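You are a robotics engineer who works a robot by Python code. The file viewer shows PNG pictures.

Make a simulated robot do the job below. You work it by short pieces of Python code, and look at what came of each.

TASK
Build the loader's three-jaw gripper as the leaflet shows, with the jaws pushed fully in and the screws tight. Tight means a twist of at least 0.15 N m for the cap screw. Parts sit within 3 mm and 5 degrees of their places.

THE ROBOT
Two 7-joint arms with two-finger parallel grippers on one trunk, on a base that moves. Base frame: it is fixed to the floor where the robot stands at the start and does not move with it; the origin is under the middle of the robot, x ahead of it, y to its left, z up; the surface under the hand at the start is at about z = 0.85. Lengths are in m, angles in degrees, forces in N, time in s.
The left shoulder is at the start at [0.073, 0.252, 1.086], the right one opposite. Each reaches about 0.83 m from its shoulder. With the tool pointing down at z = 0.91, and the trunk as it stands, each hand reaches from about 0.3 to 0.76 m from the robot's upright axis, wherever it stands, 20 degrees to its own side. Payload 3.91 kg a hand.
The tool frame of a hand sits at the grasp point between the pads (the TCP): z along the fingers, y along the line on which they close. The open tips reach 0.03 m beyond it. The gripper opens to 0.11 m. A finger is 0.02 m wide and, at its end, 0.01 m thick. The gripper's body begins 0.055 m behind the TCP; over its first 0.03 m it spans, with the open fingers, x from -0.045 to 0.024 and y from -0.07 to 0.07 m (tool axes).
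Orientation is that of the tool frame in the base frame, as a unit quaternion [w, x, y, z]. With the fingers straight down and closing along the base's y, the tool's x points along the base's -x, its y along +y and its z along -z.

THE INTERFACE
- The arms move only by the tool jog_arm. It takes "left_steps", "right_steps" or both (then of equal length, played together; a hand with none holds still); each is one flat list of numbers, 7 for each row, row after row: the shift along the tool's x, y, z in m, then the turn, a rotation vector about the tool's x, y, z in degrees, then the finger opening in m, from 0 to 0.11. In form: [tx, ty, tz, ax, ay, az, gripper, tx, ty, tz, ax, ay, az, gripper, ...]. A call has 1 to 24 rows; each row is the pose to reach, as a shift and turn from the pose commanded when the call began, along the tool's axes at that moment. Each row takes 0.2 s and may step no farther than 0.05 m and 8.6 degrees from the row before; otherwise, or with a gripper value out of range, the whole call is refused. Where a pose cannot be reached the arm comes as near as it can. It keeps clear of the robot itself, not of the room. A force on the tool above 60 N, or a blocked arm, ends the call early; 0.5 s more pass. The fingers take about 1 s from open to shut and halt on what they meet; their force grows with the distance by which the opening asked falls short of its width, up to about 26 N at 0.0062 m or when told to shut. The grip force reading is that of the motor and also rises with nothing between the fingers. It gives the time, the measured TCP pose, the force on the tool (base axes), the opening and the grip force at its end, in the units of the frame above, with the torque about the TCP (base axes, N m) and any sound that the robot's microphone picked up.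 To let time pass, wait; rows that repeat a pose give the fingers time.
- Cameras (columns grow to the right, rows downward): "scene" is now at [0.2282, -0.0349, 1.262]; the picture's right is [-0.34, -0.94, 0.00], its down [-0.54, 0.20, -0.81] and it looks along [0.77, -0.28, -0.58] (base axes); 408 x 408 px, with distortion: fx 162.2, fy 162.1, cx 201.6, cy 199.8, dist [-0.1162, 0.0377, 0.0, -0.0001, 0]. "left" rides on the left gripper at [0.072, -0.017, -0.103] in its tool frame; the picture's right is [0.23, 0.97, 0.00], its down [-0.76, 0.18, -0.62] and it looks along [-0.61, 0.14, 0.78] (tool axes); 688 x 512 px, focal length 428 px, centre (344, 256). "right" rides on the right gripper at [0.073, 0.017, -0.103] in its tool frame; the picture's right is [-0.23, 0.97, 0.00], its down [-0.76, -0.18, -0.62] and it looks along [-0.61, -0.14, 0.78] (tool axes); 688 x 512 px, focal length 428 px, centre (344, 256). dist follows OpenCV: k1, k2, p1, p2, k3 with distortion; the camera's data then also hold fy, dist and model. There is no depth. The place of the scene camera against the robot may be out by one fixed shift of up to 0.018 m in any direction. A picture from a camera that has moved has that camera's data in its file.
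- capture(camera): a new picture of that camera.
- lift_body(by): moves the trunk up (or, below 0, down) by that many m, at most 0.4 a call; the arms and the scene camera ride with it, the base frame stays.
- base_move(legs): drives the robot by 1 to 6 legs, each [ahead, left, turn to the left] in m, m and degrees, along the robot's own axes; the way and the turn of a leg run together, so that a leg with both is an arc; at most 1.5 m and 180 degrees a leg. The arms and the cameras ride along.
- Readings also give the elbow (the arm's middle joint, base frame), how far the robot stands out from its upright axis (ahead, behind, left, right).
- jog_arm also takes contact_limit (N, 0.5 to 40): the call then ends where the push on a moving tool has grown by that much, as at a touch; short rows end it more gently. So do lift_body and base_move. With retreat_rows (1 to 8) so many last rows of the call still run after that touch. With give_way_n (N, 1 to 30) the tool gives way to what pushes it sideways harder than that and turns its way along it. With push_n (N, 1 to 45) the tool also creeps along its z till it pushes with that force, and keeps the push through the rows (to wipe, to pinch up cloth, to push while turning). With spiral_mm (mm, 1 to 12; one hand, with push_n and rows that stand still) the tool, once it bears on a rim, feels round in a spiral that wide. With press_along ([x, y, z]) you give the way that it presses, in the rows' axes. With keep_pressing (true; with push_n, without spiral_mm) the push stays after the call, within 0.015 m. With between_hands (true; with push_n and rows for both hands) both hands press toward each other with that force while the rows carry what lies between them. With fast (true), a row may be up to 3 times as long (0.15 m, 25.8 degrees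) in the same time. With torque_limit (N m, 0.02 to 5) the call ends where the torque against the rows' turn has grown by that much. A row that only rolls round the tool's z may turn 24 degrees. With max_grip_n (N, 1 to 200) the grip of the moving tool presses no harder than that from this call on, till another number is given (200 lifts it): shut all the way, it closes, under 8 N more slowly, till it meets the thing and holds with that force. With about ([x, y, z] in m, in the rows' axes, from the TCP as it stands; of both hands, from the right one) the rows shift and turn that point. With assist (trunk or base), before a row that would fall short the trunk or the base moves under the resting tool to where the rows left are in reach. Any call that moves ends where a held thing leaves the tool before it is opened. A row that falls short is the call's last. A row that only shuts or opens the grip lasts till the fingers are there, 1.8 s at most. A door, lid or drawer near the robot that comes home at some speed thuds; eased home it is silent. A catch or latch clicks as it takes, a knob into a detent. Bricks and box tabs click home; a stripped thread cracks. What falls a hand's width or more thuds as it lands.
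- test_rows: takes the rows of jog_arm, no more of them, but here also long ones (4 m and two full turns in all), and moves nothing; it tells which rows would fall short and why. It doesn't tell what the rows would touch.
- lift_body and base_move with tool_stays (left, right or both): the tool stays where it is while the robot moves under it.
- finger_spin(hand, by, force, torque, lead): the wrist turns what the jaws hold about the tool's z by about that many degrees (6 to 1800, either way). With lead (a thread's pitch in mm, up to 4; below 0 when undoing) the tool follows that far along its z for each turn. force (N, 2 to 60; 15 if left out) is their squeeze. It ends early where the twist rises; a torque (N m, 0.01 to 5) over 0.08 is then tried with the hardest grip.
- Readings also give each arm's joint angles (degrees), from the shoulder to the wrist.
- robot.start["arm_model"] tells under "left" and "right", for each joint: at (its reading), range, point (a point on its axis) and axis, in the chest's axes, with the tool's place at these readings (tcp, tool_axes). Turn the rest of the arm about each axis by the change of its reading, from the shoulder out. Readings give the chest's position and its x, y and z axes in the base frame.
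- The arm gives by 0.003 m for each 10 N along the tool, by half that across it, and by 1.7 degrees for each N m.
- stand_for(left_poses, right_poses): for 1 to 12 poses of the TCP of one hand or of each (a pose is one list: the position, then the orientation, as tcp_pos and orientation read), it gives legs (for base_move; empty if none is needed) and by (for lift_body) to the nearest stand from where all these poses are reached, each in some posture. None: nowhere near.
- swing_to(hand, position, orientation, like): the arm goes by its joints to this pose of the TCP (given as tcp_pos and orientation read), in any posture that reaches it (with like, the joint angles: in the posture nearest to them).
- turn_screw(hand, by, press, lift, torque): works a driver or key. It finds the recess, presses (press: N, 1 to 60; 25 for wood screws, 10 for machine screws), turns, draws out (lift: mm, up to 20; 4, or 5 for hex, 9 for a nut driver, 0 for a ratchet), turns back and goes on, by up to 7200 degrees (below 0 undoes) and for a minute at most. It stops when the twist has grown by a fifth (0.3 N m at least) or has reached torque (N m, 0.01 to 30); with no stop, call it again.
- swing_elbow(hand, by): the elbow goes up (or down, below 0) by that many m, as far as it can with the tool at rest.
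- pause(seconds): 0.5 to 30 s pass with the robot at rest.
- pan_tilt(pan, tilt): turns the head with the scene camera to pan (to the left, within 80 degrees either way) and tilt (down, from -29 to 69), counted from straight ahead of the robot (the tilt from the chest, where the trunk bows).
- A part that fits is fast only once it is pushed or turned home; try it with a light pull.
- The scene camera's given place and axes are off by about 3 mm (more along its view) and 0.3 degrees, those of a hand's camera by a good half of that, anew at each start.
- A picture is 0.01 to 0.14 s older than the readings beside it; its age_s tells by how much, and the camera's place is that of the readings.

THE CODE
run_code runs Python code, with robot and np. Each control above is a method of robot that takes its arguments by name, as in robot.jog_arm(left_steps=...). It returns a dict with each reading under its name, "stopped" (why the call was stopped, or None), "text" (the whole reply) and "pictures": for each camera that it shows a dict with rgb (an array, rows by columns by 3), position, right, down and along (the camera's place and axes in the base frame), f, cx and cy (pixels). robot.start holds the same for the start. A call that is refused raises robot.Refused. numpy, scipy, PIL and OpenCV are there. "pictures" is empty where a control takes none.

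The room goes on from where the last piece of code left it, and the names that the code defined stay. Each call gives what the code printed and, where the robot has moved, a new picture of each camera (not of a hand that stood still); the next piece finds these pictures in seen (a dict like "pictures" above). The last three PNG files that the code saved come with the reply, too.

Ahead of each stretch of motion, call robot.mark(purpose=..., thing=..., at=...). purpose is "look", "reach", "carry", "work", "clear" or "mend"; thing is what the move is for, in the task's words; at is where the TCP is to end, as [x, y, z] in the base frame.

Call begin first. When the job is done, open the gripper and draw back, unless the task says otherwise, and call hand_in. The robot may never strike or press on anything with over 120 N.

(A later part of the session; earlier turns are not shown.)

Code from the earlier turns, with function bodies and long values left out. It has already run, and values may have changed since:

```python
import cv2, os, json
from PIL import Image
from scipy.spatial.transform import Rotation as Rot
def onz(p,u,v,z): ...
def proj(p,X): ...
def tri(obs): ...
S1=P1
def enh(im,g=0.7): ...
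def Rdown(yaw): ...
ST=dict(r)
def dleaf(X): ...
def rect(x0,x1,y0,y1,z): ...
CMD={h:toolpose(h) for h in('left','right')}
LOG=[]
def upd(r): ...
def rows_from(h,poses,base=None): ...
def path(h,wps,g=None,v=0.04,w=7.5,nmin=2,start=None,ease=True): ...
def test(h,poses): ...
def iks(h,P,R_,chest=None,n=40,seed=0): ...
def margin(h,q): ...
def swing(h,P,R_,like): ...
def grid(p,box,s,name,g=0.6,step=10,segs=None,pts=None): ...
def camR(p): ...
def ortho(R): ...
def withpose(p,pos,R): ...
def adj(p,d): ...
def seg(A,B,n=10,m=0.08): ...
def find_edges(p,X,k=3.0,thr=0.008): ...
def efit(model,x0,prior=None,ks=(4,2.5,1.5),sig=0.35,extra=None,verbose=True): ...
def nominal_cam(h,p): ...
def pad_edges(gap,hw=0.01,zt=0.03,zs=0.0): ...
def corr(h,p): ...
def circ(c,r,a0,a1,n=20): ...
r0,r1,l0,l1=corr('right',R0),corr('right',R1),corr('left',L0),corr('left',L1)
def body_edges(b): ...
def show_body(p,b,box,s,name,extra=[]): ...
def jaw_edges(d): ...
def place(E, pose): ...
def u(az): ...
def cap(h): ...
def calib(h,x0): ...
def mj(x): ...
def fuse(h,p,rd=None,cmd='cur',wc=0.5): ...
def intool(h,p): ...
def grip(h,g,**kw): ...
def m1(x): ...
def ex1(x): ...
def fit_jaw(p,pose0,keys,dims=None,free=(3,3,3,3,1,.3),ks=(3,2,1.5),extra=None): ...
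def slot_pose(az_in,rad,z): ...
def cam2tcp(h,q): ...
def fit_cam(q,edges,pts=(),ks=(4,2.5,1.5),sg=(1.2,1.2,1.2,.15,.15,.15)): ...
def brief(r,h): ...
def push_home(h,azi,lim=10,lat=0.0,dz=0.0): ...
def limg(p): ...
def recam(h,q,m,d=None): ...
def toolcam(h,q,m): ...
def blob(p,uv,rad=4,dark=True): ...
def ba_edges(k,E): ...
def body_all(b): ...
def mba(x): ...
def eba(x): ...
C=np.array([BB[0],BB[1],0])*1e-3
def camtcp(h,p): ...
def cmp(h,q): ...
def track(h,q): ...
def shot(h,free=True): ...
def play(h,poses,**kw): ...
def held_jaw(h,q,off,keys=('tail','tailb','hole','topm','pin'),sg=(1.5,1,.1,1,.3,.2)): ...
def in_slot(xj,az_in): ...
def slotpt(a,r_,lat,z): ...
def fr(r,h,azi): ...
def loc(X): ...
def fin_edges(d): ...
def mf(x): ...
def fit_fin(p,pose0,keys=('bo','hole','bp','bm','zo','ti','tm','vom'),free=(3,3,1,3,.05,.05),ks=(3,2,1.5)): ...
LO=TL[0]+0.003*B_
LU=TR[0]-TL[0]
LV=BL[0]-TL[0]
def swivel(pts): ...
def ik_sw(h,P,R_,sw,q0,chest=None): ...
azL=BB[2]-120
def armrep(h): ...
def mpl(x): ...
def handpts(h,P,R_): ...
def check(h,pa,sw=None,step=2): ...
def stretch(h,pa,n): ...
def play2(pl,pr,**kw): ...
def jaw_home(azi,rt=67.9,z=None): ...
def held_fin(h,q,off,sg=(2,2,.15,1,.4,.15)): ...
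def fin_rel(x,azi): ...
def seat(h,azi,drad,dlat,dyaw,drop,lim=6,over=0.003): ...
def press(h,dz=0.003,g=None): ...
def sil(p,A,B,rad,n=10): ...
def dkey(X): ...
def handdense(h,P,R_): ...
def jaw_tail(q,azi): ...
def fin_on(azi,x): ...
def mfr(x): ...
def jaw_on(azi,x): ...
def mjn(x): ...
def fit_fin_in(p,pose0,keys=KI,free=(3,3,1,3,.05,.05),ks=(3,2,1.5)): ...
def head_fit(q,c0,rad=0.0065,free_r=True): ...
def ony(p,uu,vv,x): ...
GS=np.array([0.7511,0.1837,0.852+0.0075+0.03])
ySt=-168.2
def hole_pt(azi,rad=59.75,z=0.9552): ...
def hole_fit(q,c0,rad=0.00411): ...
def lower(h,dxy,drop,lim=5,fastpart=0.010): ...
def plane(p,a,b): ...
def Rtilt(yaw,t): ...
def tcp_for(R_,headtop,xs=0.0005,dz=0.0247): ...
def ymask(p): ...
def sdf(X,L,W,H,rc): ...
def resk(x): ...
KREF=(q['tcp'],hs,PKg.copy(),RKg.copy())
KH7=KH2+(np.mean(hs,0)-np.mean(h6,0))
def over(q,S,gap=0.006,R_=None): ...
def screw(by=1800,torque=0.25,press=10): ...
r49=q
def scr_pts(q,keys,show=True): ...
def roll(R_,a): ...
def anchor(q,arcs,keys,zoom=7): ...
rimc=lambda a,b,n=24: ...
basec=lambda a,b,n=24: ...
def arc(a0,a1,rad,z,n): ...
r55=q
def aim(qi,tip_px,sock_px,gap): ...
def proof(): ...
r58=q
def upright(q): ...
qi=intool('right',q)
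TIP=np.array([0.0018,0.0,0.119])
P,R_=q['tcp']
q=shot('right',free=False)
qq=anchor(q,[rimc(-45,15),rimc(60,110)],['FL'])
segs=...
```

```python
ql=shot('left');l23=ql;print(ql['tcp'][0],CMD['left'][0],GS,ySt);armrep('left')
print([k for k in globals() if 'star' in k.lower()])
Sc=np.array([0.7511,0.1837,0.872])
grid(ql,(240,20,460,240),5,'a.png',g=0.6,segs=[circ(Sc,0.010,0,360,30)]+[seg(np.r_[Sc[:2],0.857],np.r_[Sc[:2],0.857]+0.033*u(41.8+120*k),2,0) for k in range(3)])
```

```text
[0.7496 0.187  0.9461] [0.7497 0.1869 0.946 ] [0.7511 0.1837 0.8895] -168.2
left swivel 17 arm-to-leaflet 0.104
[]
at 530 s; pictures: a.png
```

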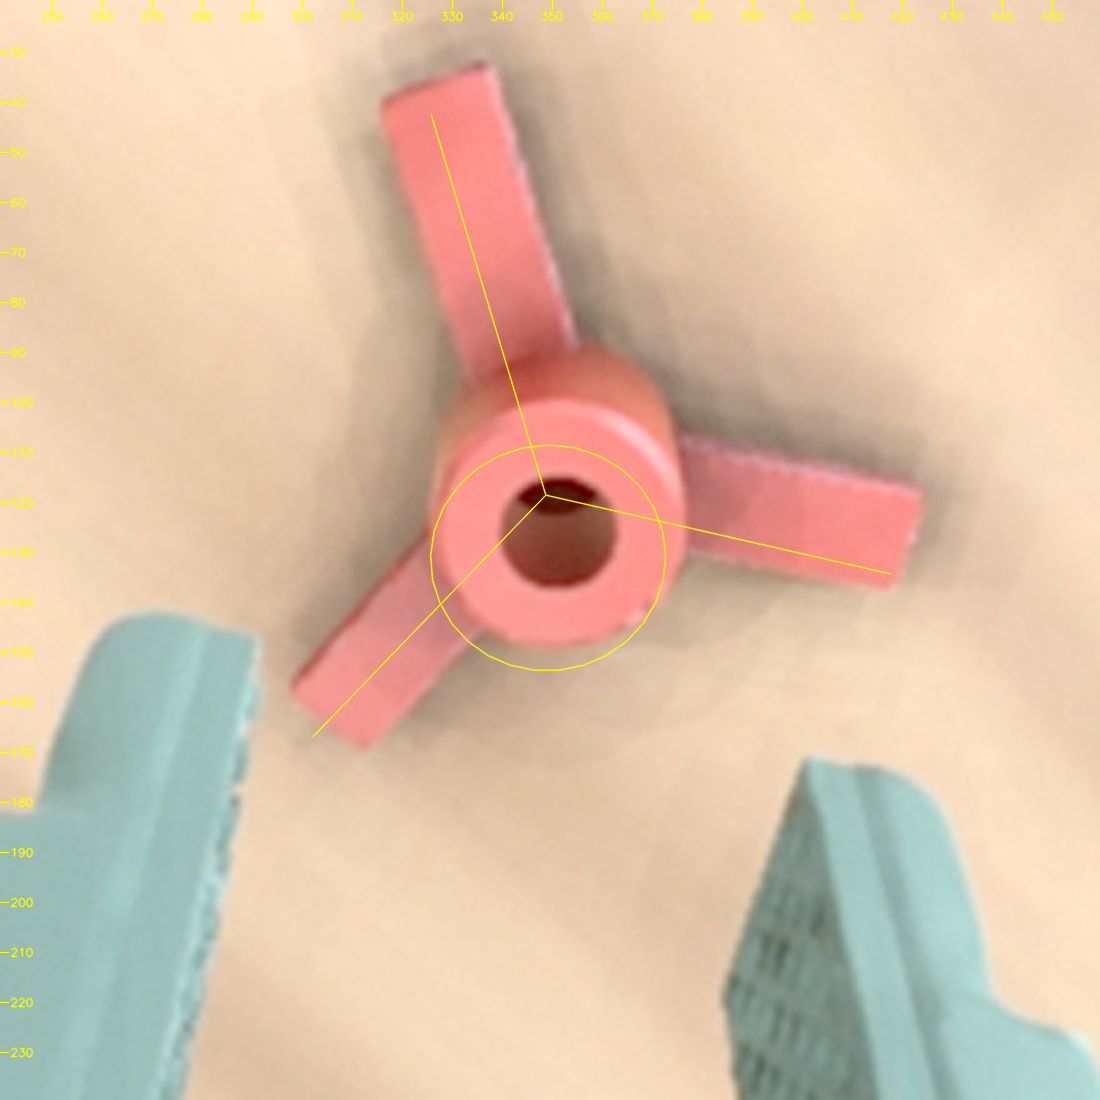

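```python
def star_edges(x):
    cx,cy,zt,rh,rb,za,La,wa,a0=x;c=np.array([cx,cy,0])*1e-3;Ed={}
    Ed['top']=circ(c+[0,0,zt*1e-3],rh*1e-3,0,350,36);Ed['bore']=circ(c+[0,0,zt*1e-3],rb*1e-3,0,345,24)
    for k in range(3):
        a=a0+120*k;o=c+[0,0,za*1e-3]
        for s in(1,-1): Ed['s%d%d'%(k,s)]=seg(o+0.017*u(a)+s*wa*1e-3*u(a+90),o+La*1e-3*u(a)+s*wa*1e-3*u(a+90),10)
        Ed['e%d'%k]=seg(o+La*1e-3*u(a)-wa*1e-3*u(a+90),o+La*1e-3*u(a)+wa*1e-3*u(a+90),6,.15)
    return Ed
Sc=onz(ql,351.2,125.8,0.872);print(Sc)
x0=np.array([Sc[0]*1e3,Sc[1]*1e3,872,10.8,5,856,34,4.5,41.8])
camaz=np.degrees(np.arctan2(*(ql['position']-Sc)[[1,0]]))
def mdl(x):
    Ed=star_edges(x);c=np.r_[x[:2]*1e-3,0]
    Ed['top']=circ(c+[0,0,x[2]*1e-3],x[3]*1e-3,camaz+90,camaz+270,18)
    Ed['bot']=circ(c+[0,0,0.852],x[3]*1e-3,camaz+5,camaz+50,8) if 0 else Ed['top'][:2]
    return [(ql,X) for X in Ed.values()]
xs,sd=efit(mdl,x0,prior=(x0,np.array([5,5,5,2,2,0.3,3,2,5])),ks=(4,2.5,1.5));print(np.round(xs,2),np.round(sd,2))
Ed=star_edges(xs)
grid(ql,(270,20,440,190),6,'a.png',g=0.6,segs=list(Ed.values())+[(circ(np.r_[xs[:2]*1e-3,0.852],xs[3]*1e-3,0,360,36),(0,255,0)),(circ(np.r_[xs[:2]*1e-3,0.852],xs[4]*1e-3,0,360,36),(0,255,0))])
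cen=LO+0.5*LU+0.5*LV;nrm=np.cross(LU,LV);nrm/=np.linalg.norm(nrm)
for k in list(globals()):
    v=globals()[k]
    if isinstance(v,dict) and 'rgb' in v and 'position' in v:
        d=cen-np.array(v['position'])
        if d@np.array(v['along'])>0.05:
            uv=proj(v,cen)
            if 0<uv[0]<v['rgb'].shape[1] and 0<uv[1]<v['rgb'].shape[0]: print(k,np.round(uv),round(v['f']/np.linalg.norm(d)),round(d@nrm/np.linalg.norm(d),2))
```

```text
[0.7539 0.184  0.872 ]
edge res: 0.1/17 -0.1/24 -0.0/10 -0.3/10 -0.0/6 -0.3/10 0.5/10 -0.3/6 0.3/10 -0.0/10 0.1/6 0.2/1
[753.21 183.4  870.32  10.34   4.95 856.01  33.42   4.9   43.22] [0.1  0.06 0.31 0.06 0.04 0.3  0.07 0.03 0.06]
L0 [532.  86.] 1080 0.46
S0 [ 71. 288.] 414 0.64
S1 [160. 188.] 454 0.73
S2 [181. 199.] 289 0.79
q [652. 367.] 1005 0.04
L1 [531.  85.] 1082 0.46
l0 [531.  84.] 1087 0.46
l1 [531.  83.] 1090 0.46
S4 [182. 199.] 287 0.79
sc [104. 257.] 300 0.63
r53 [443. 481.] 799 -0.03
qq [653. 366.] 1007 0.04
r54 [483. 478.] 810 -0.01
r55 [457. 434.] 904 0.19
r57 [482. 440.] 924 0.18
r58 [502. 437.] 926 0.18
r59 [424. 424.] 951 -0.03
r62 [621. 380.] 996 0.03
r63 [652. 367.] 1005 0.04
at 530 s; pictures: a.png
```

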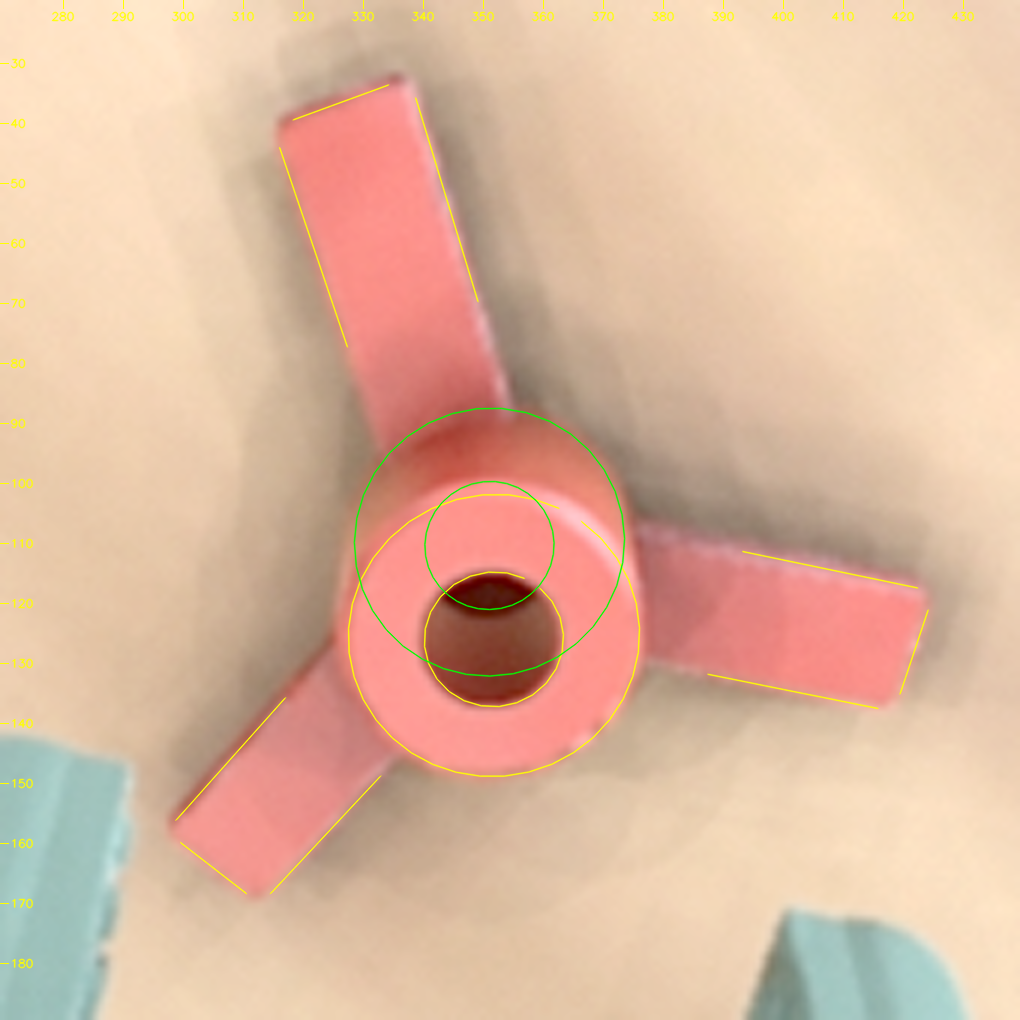

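```python
def rect(p,W=1500):
    H=int(W*np.linalg.norm(LV)/np.linalg.norm(LU))
    a,b=np.meshgrid(np.linspace(-.03,1.03,W),np.linspace(-.03,1.03,H))
    X=LO+a[...,None]*LU+b[...,None]*LV
    uv=proj(p,X.reshape(-1,3)).reshape(H,W,2).astype(np.float32)
    return cv2.remap(enh(p['rgb'],0.8),uv[...,0],uv[...,1],cv2.INTER_CUBIC)
print(LO,LU,LV)
Image.fromarray(rect(S1,1400)).save('a.png');Image.fromarray(rect(l0,1400)).save('b.png')
```

```text
[0.5842 0.3242 1.1058] [-0.1618 -0.4091  0.003 ] [-0.1499  0.048  -0.2616]
at 530 s; pictures: a.png, b.png
```

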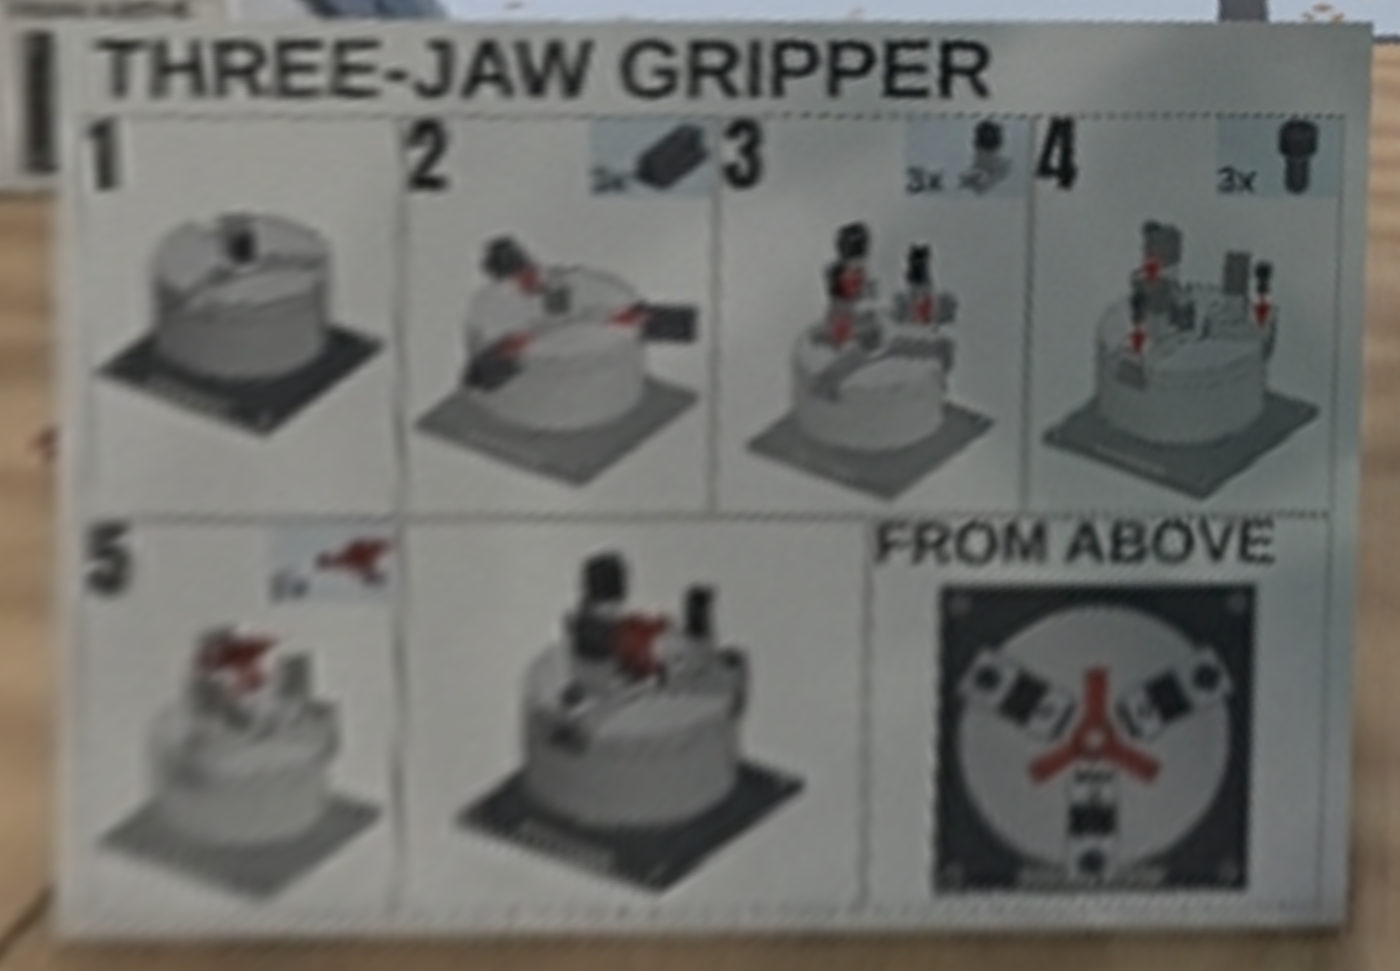

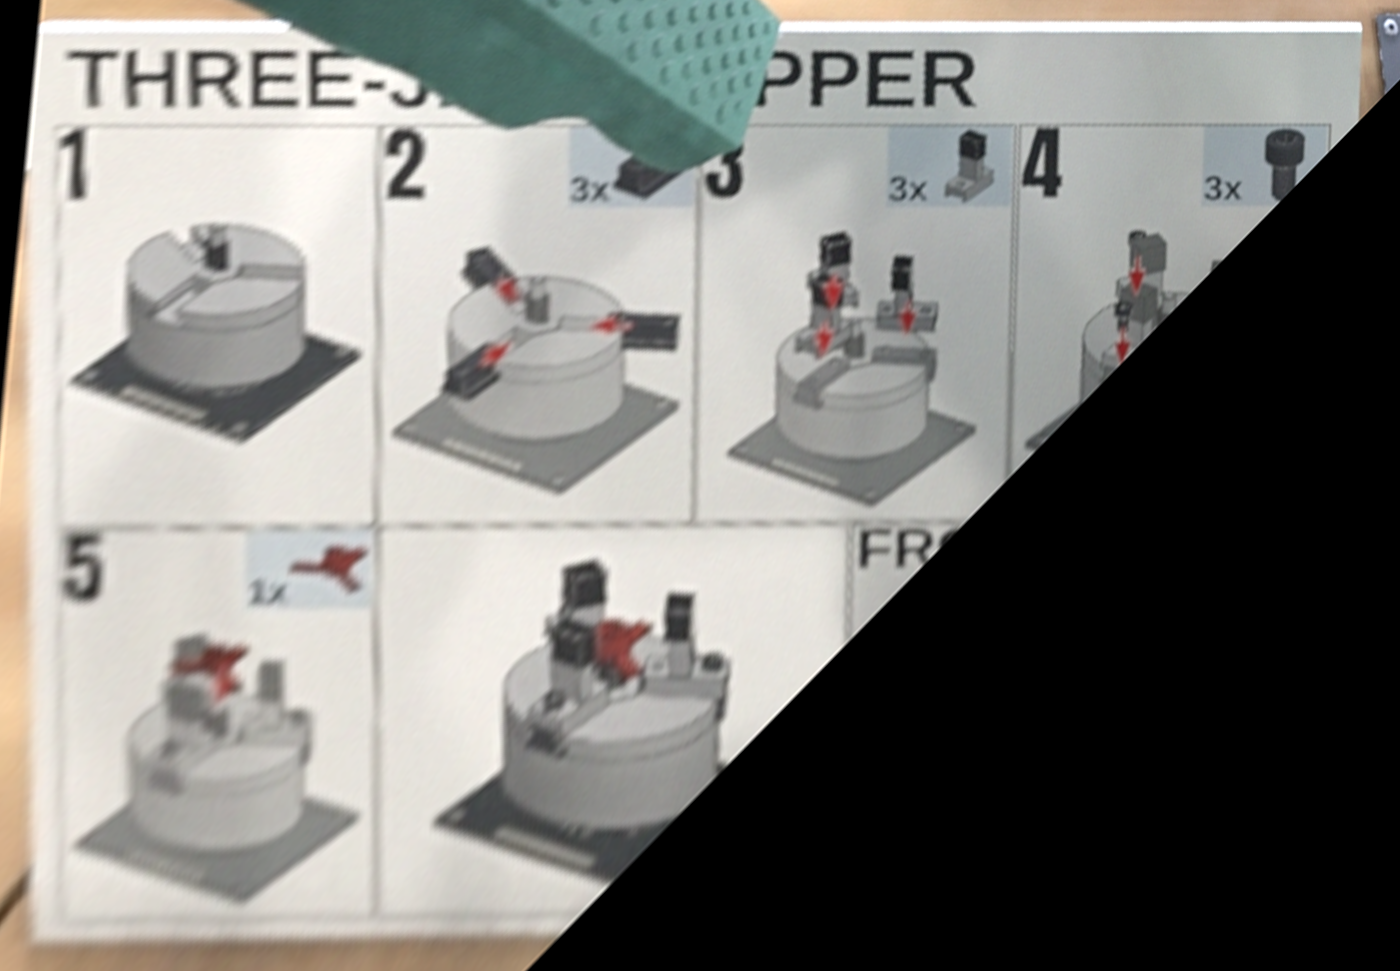

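```python
STAR=xs.copy()
P0,R0=CMD['right'];R1=roll(R0,-2.5);P1=P0+0.0017*u(azL)
robot.mark(purpose='work',thing='left jaw',at=[float(x) for x in P1])
pr=[(P0+0.001*u(azL),R1,0.0),(P1,R1,0.0),(P1+[0,0,0.003]-0.0003*u(azL),R1,0.0),(P1+[0,0,0.012]-0.0003*u(azL),R1,0.0)]
TIP=np.array([0.0022,0.0001,0.119])
Rk=Rdown(-21.25)@Rot.from_rotvec([0,-0.0022/0.119*0.85,0]).as_matrix();print('key dir',Rk@TIP)
Pk=np.r_[KH7[:2],0.8790]-Rk@TIP;print(Pk)
pr2=path('right',[([0.459,-0.190,1.099],Rdown(52)),([0.464,-0.28,1.098],Rdown(32)),([0.444,-0.42,1.06],Rdown(0)),(Pk+[0.002,0.008,0.014],Rk),(Pk,Rk)],start=pr[-1][:2])
for p in pr2: print(np.round(p[0],4))
r=play('right',pr[:2],quiet=False)
robot.mark(purpose='carry',thing='hex key',at=[float(x) for x in KREF[2]])
r=play('right',pr[2:]+pr2)
q=shot('right');r64=q;print(q['tcp'][0])
grid(q,(320,65,370,115),14,'a.png',g=0.45,segs=[circ(KH7,0.0038,0,360,30)])
grid(q,(320,30,580,130),5,'b.png',g=0.6)
```

```text
key dir [-0.0003  0.0002 -0.119 ]
[ 0.4186 -0.5293  0.998 ]
[ 0.4549 -0.1835  1.0963]
[ 0.4607 -0.2017  1.099 ]
[ 0.4629 -0.2338  1.0987]
[ 0.4639 -0.2698  1.0982]
[ 0.4633 -0.3011  1.0964]
[ 0.4601 -0.3314  1.0903]
[ 0.4551 -0.3615  1.081 ]
[ 0.4493 -0.3921  1.0701]
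[ 0.4434 -0.4235  1.0588]
[ 0.4359 -0.4588  1.0467]
[ 0.4274 -0.4942  1.0314]
[ 0.4204 -0.522   1.0111]
[ 0.4186 -0.5293  0.998 ]
t=530.6 right P=[ 0.4473 -0.1773  1.0777] yaw=59.3 tilt=1.5 F=[0.8, 0.1, -0.5] T=[0.02, -0.06, 0.0] gap=0.0174 gf=25.9 q=[91.4, 7.3, -81.1, 99.5, 84.2, -97.6, 1.4] elb=[0.2687, -0.4279, 1.2193] []
t=534.0 right P=[ 0.4222 -0.5294  0.9994] yaw=-21.1 tilt=0.8 F=[0.4, -0.3, -0.1] T=[0.0, -0.02, -0.03] gap=0.0174 gf=25.9 q=[82.6, 41.5, -77.7, 83.5, 78.2, -89.9, 31.2] elb=[0.1122, -0.5555, 1.1944] []
[ 0.4225 -0.5294  0.999 ]
at 534 s; pictures: scene, right, a.png, b.png
```

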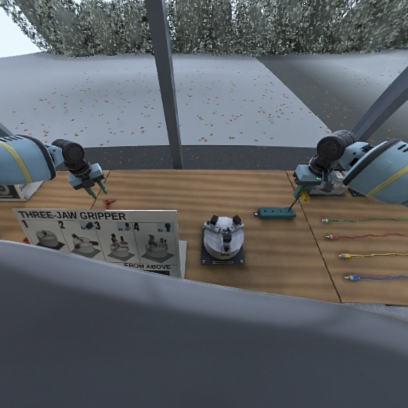

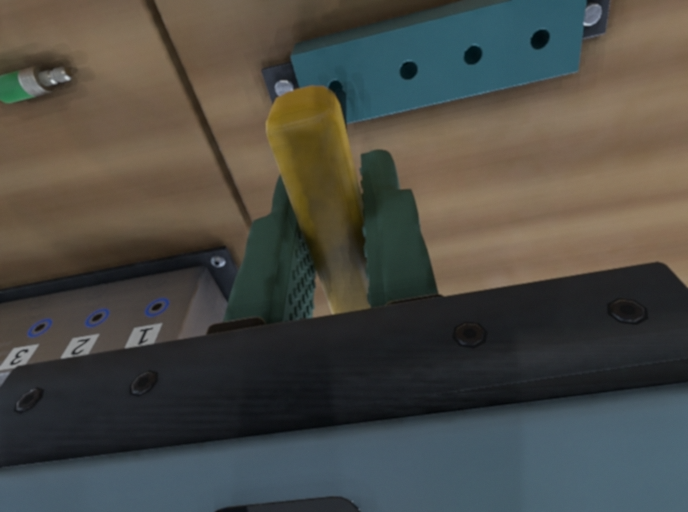

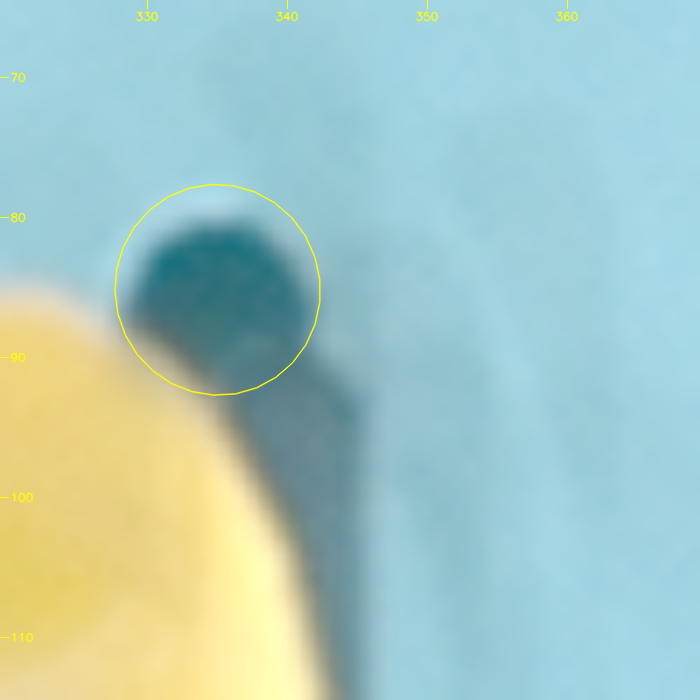

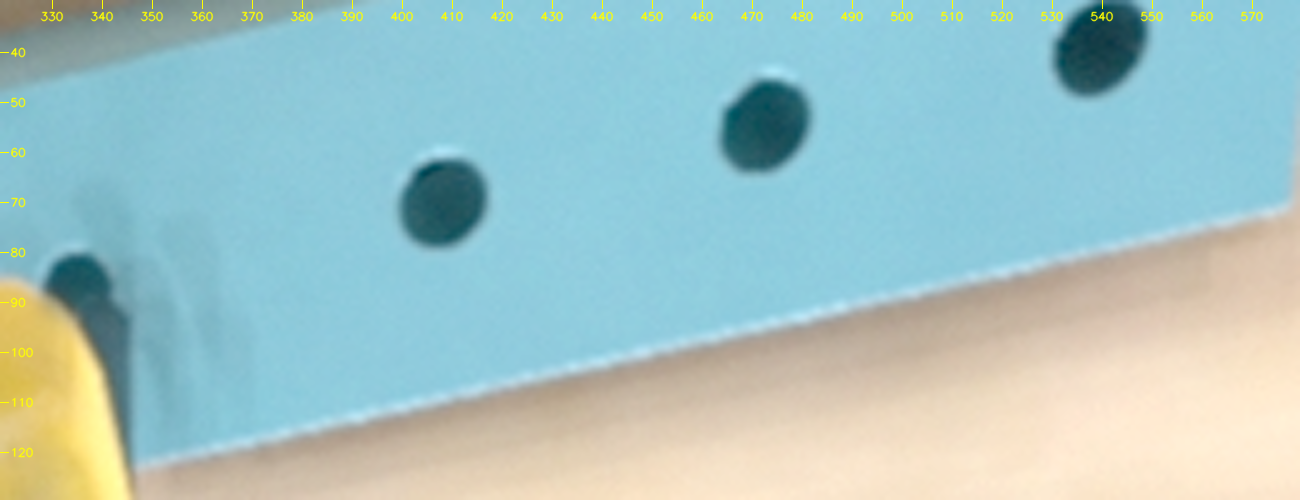

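```python
qi=intool('right',q)
t=onz(qi,339.8,94.8,0.118);P,R_=q['tcp'];tw=P+R_@t
hw=onz(q,335.2,86.6,0.8745);print(t,tw,hw,(hw-tw)*1e3)
P0,R0=CMD['right'];d=np.r_[(hw-tw)[:2],0];drop=P[2]-0.9692;print(drop)
poses=[(P0+d-[0,0,0.001],R0,0.0),(P0+d-[0,0,0.003],R0,0.0)]+[(P0+d-[0,0,s],R0,0.0) for s in np.linspace(0.006,drop+0.001,7)]
r=play('right',poses,contact_limit=5);print('dropped %.1f'%((P0[2]-r['right_tcp_pos'][2])*1e3))
q=shot('right',free=False);r65=q
grid(q,(310,70,380,140),10,'a.png',g=0.45)
```

```text
[0.0024 0.0002 0.118 ] [ 0.422  -0.5285  0.8809] [ 0.419  -0.5294  0.8745] [-3.0164 -0.8291 -6.4445]
0.029763689957021833
t=536.1 right P=[ 0.4175 -0.5305  0.9684] yaw=-21.1 tilt=0.8 F=[-0.7, -1.2, 4.0] T=[-0.01, 0.08, -0.01] gap=0.0174 gf=26.1 q=[79.7, 41.4, -78.3, 82.6, 76.3, -87.0, 30.5] elb=[0.1102, -0.5542, 1.1789] []
dropped 30.6
at 536 s; pictures: scene, right, a.png
```

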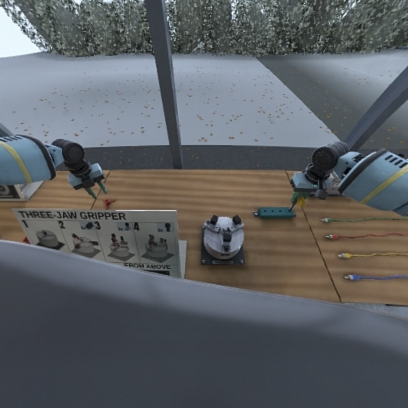

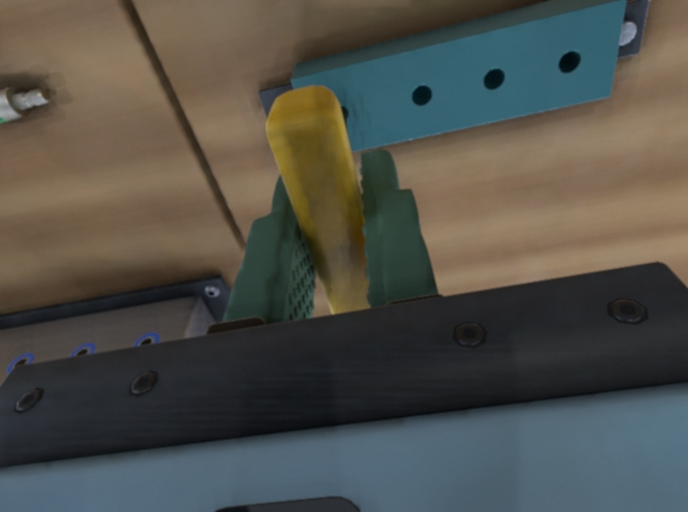

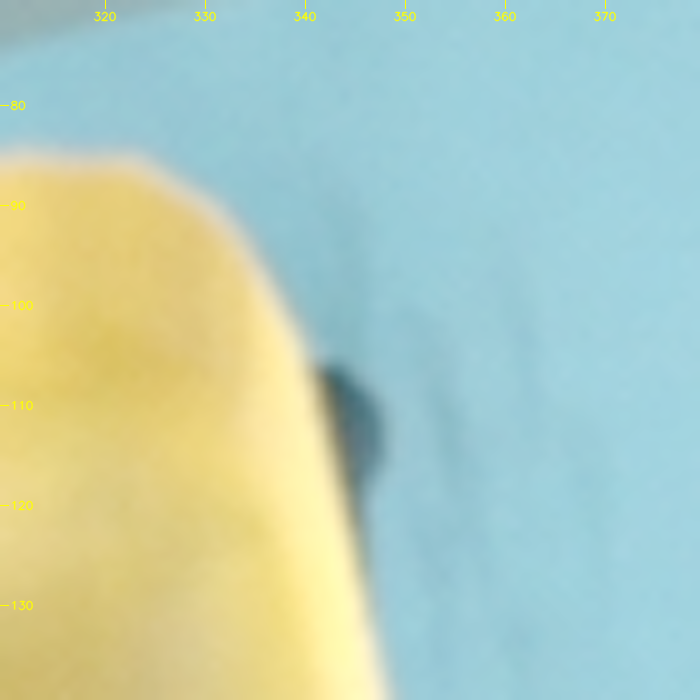

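```python
GS=np.r_[STAR[:2]*1e-3,0.8888];ySt=STAR[8]+240-90-360;print(ySt)
Rs=Rdown(ySt);yP=azL+360-90;Rp=Rdown(yP);print(yP)
# post top from earlier right-hand pictures
print(tri([(r49,449.3,146.5),(r58,227.6,144.3),(r55,231,124.5)]))
Pp=np.r_[C[:2],1.02]
pl=path('left',[(GS+[0,0,0.05],Rs),([0.735,0.08,1.01],Rdown(ySt-12)),([0.64,-0.10,1.07],Rdown(ySt-34)),([0.49,-0.195,1.09],Rdown(ySt-55)),(np.r_[C[:2],1.065],Rp),(Pp,Rp)],start=(GS,Rs))
print(len(pl))
for sw in(17,25,35,45):
    print('sw',sw);check('left',[(GS,Rs,0)]+pl+[(np.r_[C[:2],0.995],Rp,0)],sw=sw,step=2)
    print(ik_sw('left',CMD['left'][0],CMD['left'][1],sw,np.array(ST['left_joint angles']))[2][3] if 0 else np.round(ik_sw('left',CMD['left'][0],CMD['left'][1],sw,np.array(ST['left_joint angles']))[2],3))
```

```text
-166.77922880637374
128.7129198847916
(array([ 0.4008, -0.2148,  0.9766]), [array([0.1, 0.5]), array([ 0.6, -0.5]), array([-0.7, -0.1])])
19
sw 17
arm axis to leaflet [0.068 0.107 0.147 0.175 0.196 0.201 0.205 0.208 0.192 0.155 0.121] 
hand to leaflet [0.179 0.149 0.154 0.168 0.172 0.165 0.136 0.101 0.062 0.054 0.056] 
j7 [-124. -124. -122. -121. -120. -118. -117. -115. -109. -107. -106.]
[[0.208 0.124 1.257]
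 [0.243 0.184 1.257]
 [0.322 0.245 1.257]
 [0.524 0.366 1.246]
 [0.611 0.323 1.212]
 [0.75  0.187 1.136]
 [0.75  0.187 1.081]]
sw 25
arm axis to leaflet [0.083 0.122 0.163 0.192 0.214 0.22  0.224 0.217 0.198 0.163 0.129] 
hand to leaflet [0.179 0.149 0.154 0.168 0.172 0.165 0.136 0.101 0.062 0.054 0.056] 
j7 [-124. -124. -123. -122. -121. -120. -119. -116. -111. -108. -107.]
[[0.208 0.124 1.257]
 [0.243 0.184 1.257]
 [0.324 0.242 1.265]
 [0.529 0.356 1.27 ]
 [0.615 0.316 1.23 ]
 [0.75  0.187 1.136]
 [0.75  0.187 1.081]]
sw 35
arm axis to leaflet [0.101 0.139 0.18  0.21  0.23  0.24  0.238 0.219 0.203 0.171 0.138] 
hand to leaflet [0.179 0.149 0.154 0.168 0.172 0.165 0.136 0.101 0.062 0.054 0.056] 
j7 [-126. -126. -125. -125. -124. -123. -122. -119. -114. -110. -108.]
[[0.208 0.124 1.257]
 [0.243 0.184 1.257]
 [0.326 0.236 1.275]
 [0.536 0.34  1.298]
 [0.62  0.303 1.251]
 [0.75  0.187 1.136]
 [0.75  0.187 1.081]]
sw 45
arm axis to leaflet [0.115 0.142 0.183 0.217 0.241 0.248 0.24  0.22  0.205 0.175 0.144] 
hand to leaflet [0.179 0.149 0.154 0.168 0.172 0.165 0.136 0.101 0.062 0.054 0.056] 
j7 [-128. -127. -126. -127. -128. -127. -126. -124. -118. -114. -111.]
[[0.208 0.124 1.257]
 [0.243 0.184 1.257]
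 [0.327 0.235 1.276]
 [0.537 0.337 1.302]
 [0.621 0.301 1.254]
 [0.75  0.187 1.136]
 [0.75  0.187 1.081]]
at 536 s; pictures: none, as the robot has not moved
```

```python
robot.mark(purpose='clear',thing='hex key',at=[0.41,-0.50,1.06])
r=grip('right',0.040)
robot.mark(purpose='reach',thing='red star',at=[float(x) for x in GS])
r=robot.swing_elbow(hand='left',by=0.045);upd(r);LOG.append(r);brief(r,'left');armrep('left')
ql=shot('left',free=False);l24=ql;print(ql['tcp'][0],CMD['left'][0])
def star_fit(q,x0,fix=True):
    camaz=np.degrees(np.arctan2(*(q['position'][:2]-x0[:2]*1e-3)[[1,0]]))
    def mdl(x):
        xx=x0.copy();xx[[0,1,8]]=x;Ed=star_edges(xx);Ed['top']=circ(np.r_[x[:2]*1e-3,xx[2]*1e-3],xx[3]*1e-3,camaz+90,camaz+270,18)
        return [(q,X) for X in Ed.values()]
    x,sd=efit(mdl,x0[[0,1,8]],ks=(5,2.5,1.5));xx=x0.copy();xx[[0,1,8]]=x;print(np.round(x,2),np.round(sd,2));return xx
xs=star_fit(ql,STAR)
```

```text
t=536.7 right P=[ 0.4176 -0.5291  0.9651] yaw=-21.1 tilt=0.7 F=[-0.2, 1.0, 0.6] T=[0.0, 0.01, -0.01] gap=0.0403 gf=0.1 q=[79.5, 41.5, -78.4, 82.9, 76.1, -86.8, 30.8] elb=[0.1118, -0.5497, 1.1767] []
t=538.5 left P=[0.7487 0.1865 0.9456] yaw=-168.2 tilt=0.2 F=[0.7, 0.5, -0.7] T=[-0.02, 0.0, -0.03] gap=0.0356 gf=0.1 q=[116.0, 63.6, -138.0, 82.8, 103.7, -59.7, -125.6] elb=[0.5349, 0.3495, 1.2834] []
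left swivel 30 arm-to-leaflet 0.127
[0.7494 0.1875 0.946 ] [0.7497 0.1869 0.946 ]
edge res: 0.1/18 -0.0/24 -0.0/10 -0.2/10 0.1/6 -0.3/10 0.5/10 -0.2/6 0.3/10 -0.1/10 0.0/6
[753.15 183.66  43.28] [0.03 0.03 0.06]
at 538 s; pictures: scene, right
```

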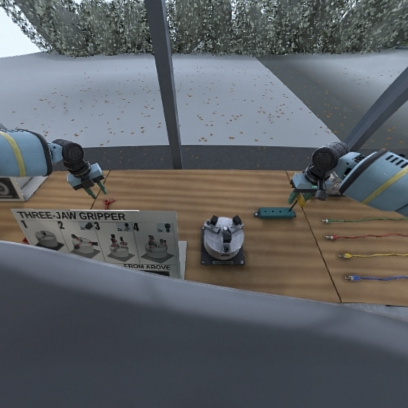

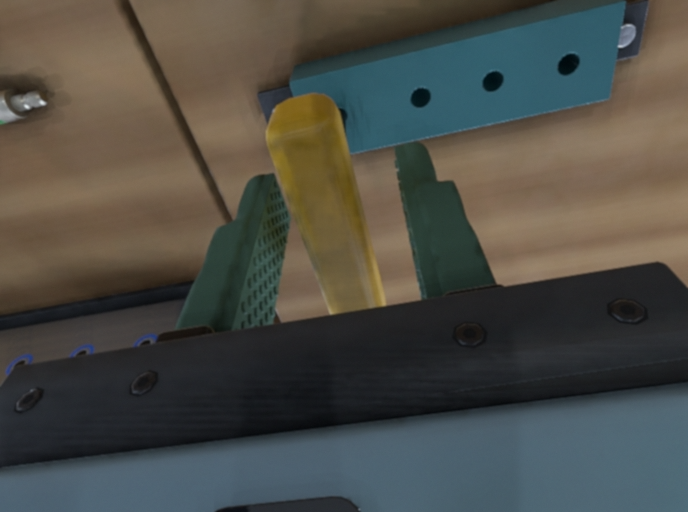

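```python
STAR=(STAR+xs)/2
GS=np.r_[STAR[:2]*1e-3,0.8892];Rs=Rdown(STAR[8]+240-90-360)
P0,R0=CMD['right']
pr=path('right',[(P0+[0,0,0.05],R0),(P0+[-0.002,0.003,0.085],R0)],v=0.03)
pl=path('left',[(GS+[0,0,0.025],Rs),(GS,Rs)],g=0.031,v=0.02)
print(len(pr),len(pl))
r=play2(pl,pr);armrep('left')
ql=shot('left');l25=ql;print(ql['tcp'][0],GS)
Ed=star_edges(STAR)
grid(ql,(230,60,470,300),4,'a.png',g=0.6,segs=list(Ed.values()))
```

```text
4 4
t=539.8 left P=[0.7546 0.1846 0.8893] yaw=-166.9 tilt=0.2 F=[-0.1, 0.1, 0.1] T=[0.01, -0.01, -0.02] gap=0.0311 gf=0.0 q=[100.2, 61.9, -126.6, 76.8, 100.5, -56.5, -125.1] elb=[0.5433, 0.3339, 1.2451] []
t=539.8 right P=[ 0.4163 -0.526   1.0517] yaw=-21.0 tilt=0.8 F=[0.2, -0.2, -0.8] T=[-0.03, 0.02, 0.04] gap=0.0403 gf=0.0 q=[87.5, 43.1, -76.2, 87.0, 81.5, -95.3, 32.9] elb=[0.1096, -0.5573, 1.2148] []
left swivel 30 arm-to-leaflet 0.092
[0.7537 0.1848 0.8893] [0.7532 0.1835 0.8892]
at 540 s; pictures: scene, right, left, a.png
```

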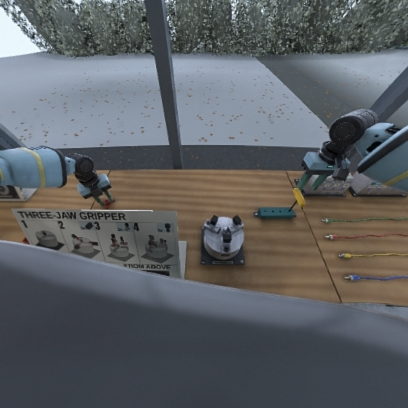

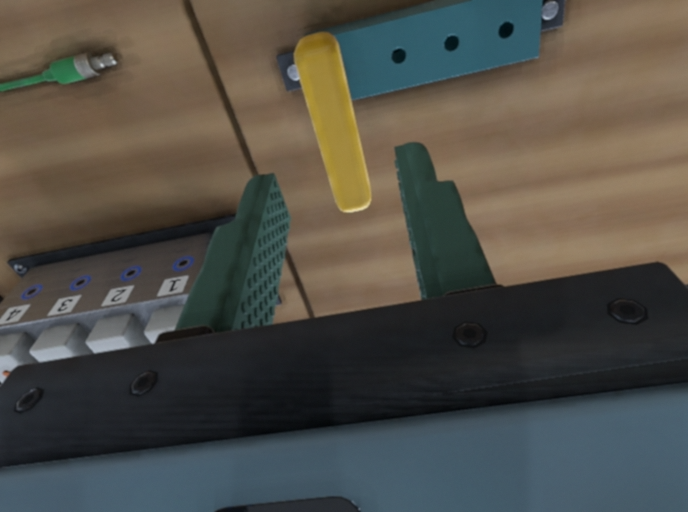

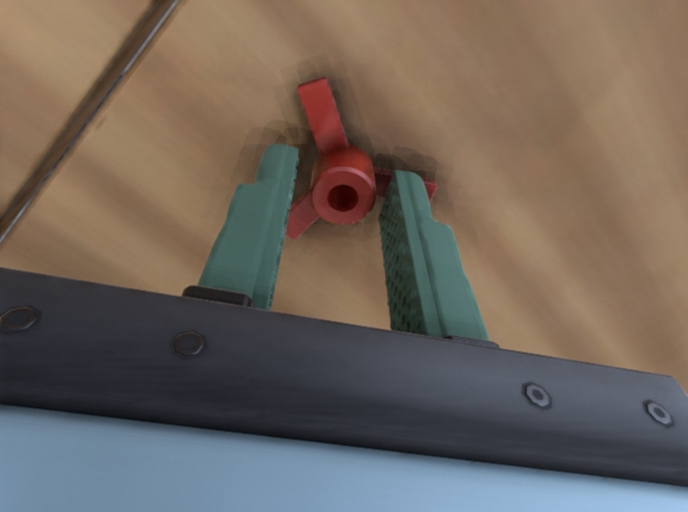

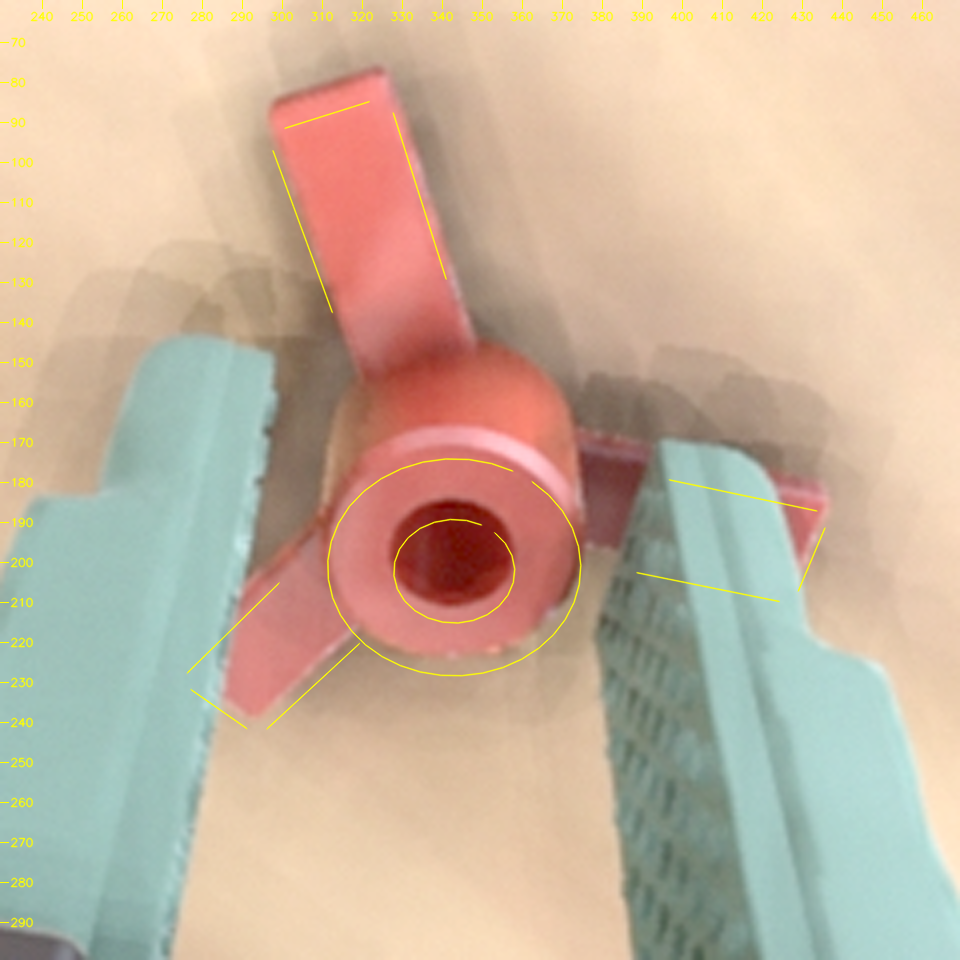

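```python
print(tri([(l24,*proj(l24,np.r_[xs[:2],xs[2]]*1e-3)),(l25,342.2,197.4)]))
def mdl2(x):
    out=[]
    for q_,hide in((l24,()),(l25,('s11','s1-1','e1','s21','s2-1','e2'))):
        camaz=np.degrees(np.arctan2(*(q_['position'][:2]-x[:2]*1e-3)[[1,0]]))
        Ed=star_edges(x);Ed['top']=circ(np.r_[x[:2]*1e-3,x[2]*1e-3],x[3]*1e-3,camaz+90,camaz+270,18)
        out+=[(q_,X) for k,X in Ed.items() if k not in hide]
    return out
X=tri([(l24,*proj(l24,np.r_[xs[:2],xs[2]]*1e-3)),(l25,342.2,197.4)])[0]
x0=STAR.copy();x0[:3]=X*1e3;x0[5]=x0[2]-14.3
x2,sd=efit(mdl2,x0,ks=(3,2,1.5));print(np.round(x2,2),np.round(sd,2))
P,R_=l25['tcp'];print('hub top in tool',R_.T@(x2[:3]*1e-3-P)*1e3)
grid(ql,(230,60,470,300),4,'a.png',g=0.6,segs=list(star_edges(x2).values())+[(circ(np.r_[x2[:2]*1e-3,0.852],x2[3]*1e-3,0,360,36),(0,255,0))])
```

```text
(array([0.7497, 0.182 , 0.8607]), [array([-0.3, -0. ]), array([0.4, 0. ])])
edge res: 0.0/18 0.3/24 -0.2/10 0.2/10 1.4/5 0.1/10 1.4/10 0.1/6 -0.1/10 -0.1/10 0.3/6 -0.3/18 -0.2/24 0.2/10 -0.3/10 -0.6/6
[749.86 182.   861.42  10.78   5.34 845.59  35.52   5.29  43.07] [0.12 0.06 0.25 0.05 0.03 0.35 0.07 0.02 0.05]
hub top in tool [-4.252   1.8199 27.9346]
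at 540 s; pictures: a.png
```

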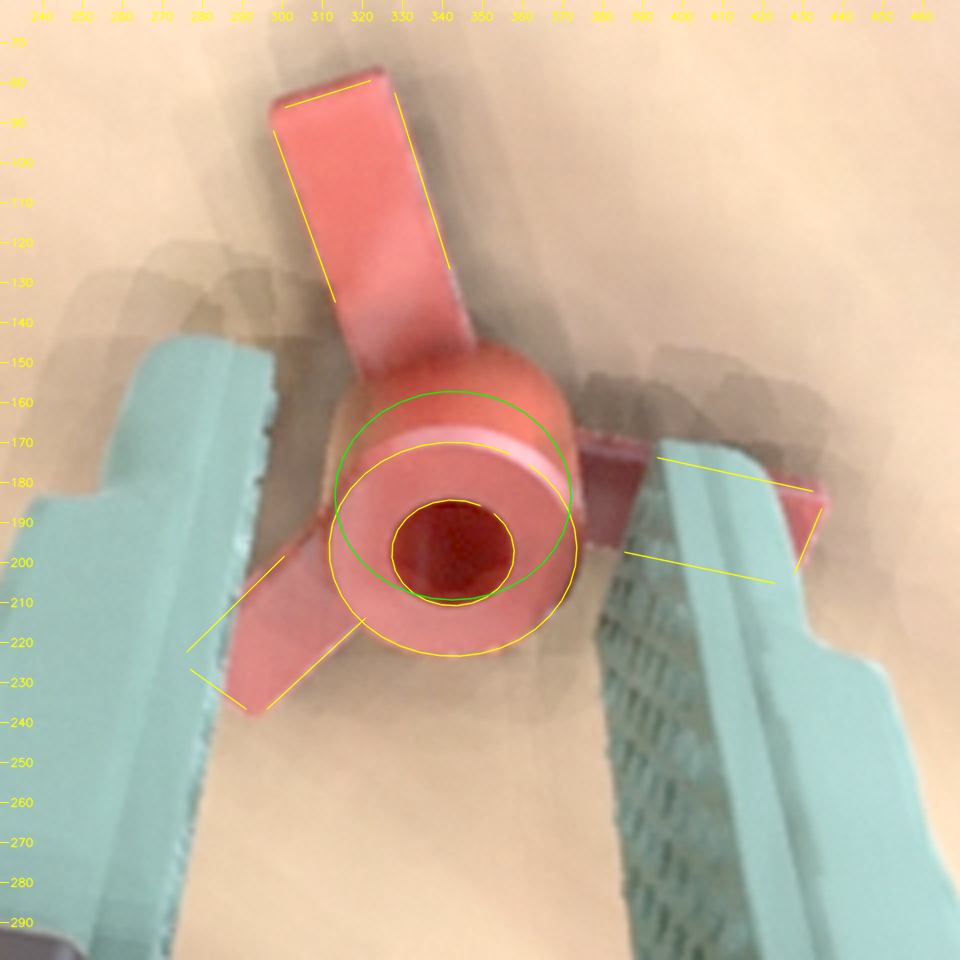

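```python
def mdl3(x):
    out=[]
    for q_,hide in((l24,()),(adj(l25,np.r_[x[9:12],0,0,0]),('s11','s1-1','e1','s21','s2-1','e2','e0'))):
        camaz=np.degrees(np.arctan2(*(q_['position'][:2]-x[:2]*1e-3)[[1,0]]))
        Ed=star_edges(x[:9]);Ed['top']=circ(np.r_[x[:2]*1e-3,x[2]*1e-3],x[3]*1e-3,camaz+90,camaz+270,18)
        out+=[(q_,X) for k,X in Ed.items() if k not in hide]
    return out
x3,sd=efit(mdl3,np.r_[x2,0,0,0],prior=(np.r_[x2,0,0,0],np.r_[np.ones(9)*50,1,1,0.6]),ks=(2,1.5,1.5));print(np.round(x3,2),np.round(sd,2))
# bench grain: homography between the two pictures
def warp(p,z,n=500,s=0.0005):
    a,b=np.meshgrid((np.arange(n)-n/2)*s,(np.arange(n)-n/2)*s)
    X=np.stack([0.77+a,0.19+b,np.full_like(a,z)],-1).reshape(-1,3)
    uv=proj(p,X).reshape(n,n,2).astype(np.float32)
    g=np.log(p['rgb'].astype(np.float32)[...,1]+5)
    im=p['rgb'].astype(float);m=((im[...,0]>im[...,1]*1.12)&(im[...,0]<im[...,1]*1.55)&(im[...,1]>im[...,2]*1.15)).astype(np.uint8);m=cv2.erode(m,np.ones((15,15),np.uint8))
    G=cv2.remap(g,uv[...,0],uv[...,1],cv2.INTER_LINEAR);M=cv2.remap(m,uv[...,0],uv[...,1],cv2.INTER_NEAREST,borderValue=0)
    M=cv2.erode(M,np.ones((25,25),np.uint8));M[np.hypot(0.77+a-0.752,0.19+b-0.183)<0.055]=0
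    return cv2.GaussianBlur(G,(0,0),1.5)-cv2.GaussianBlur(G,(0,0),7),M
for z in np.arange(0.838,0.862,0.003):
    A,Ma=warp(l24,z);B,Mb=warp(l25,z);best=[]
    for dx in range(-6,7):
        for dy in range(-6,7):
            Bs=np.roll(B,(dy,dx),(0,1));M=(Ma&np.roll(Mb,(dy,dx),(0,1)))>0
            best.append((np.corrcoef(A[M],Bs[M])[0,1],dx/2,dy/2))
    print(round(z,3),np.round(max(best),3),M.sum())
```

```text
edge res: -0.2/18 0.1/24 -0.1/10 0.0/10 0.2/6 -0.2/10 0.8/10 -0.2/6 0.2/10 0.0/10 -0.0/6 -0.0/18 -0.1/24 -0.0/10 -0.2/10
[754.02 184.19 873.03   9.98   4.93 858.57  32.97   4.88  43.14  -0.13   1.96   0.6 ] [1.06 0.57 2.97 0.19 0.1  3.21 0.56 0.09 0.05 0.05 0.57 0.55]
0.838 [0.491 0.    0.5  ] 37768
0.841 [ 0.535 -0.5    0.   ] 36370
0.844 [ 0.619 -0.5    0.   ] 34925
0.847 [ 0.661 -1.     0.   ] 33587
0.85 [ 0.698 -1.5   -1.   ] 32199
0.853 [ 0.735 -2.    -1.   ] 30762
0.856 [ 0.727 -2.5   -2.   ] 29453
0.859 [ 0.747 -3.    -3.   ] 28322
0.862 [ 0.721 -3.    -3.   ] 27140
at 540 s; pictures: none, as the robot has not moved
```

```python
r=grip('left',0.0)
ql=shot('left');l26=ql
qi=intool('left',ql)
grid(ql,(250,60,450,260),5,'a.png',g=0.6)
```

```text
t=540.3 left P=[0.7545 0.1846 0.8894] yaw=-166.9 tilt=0.2 F=[-0.2, 0.1, -0.2] T=[-0.02, 0.02, -0.01] gap=0.0205 gf=25.6 q=[100.2, 61.9, -126.7, 76.8, 100.5, -56.5, -125.1] elb=[0.5433, 0.3339, 1.2451] []
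at 540 s; pictures: scene, left, a.png
```

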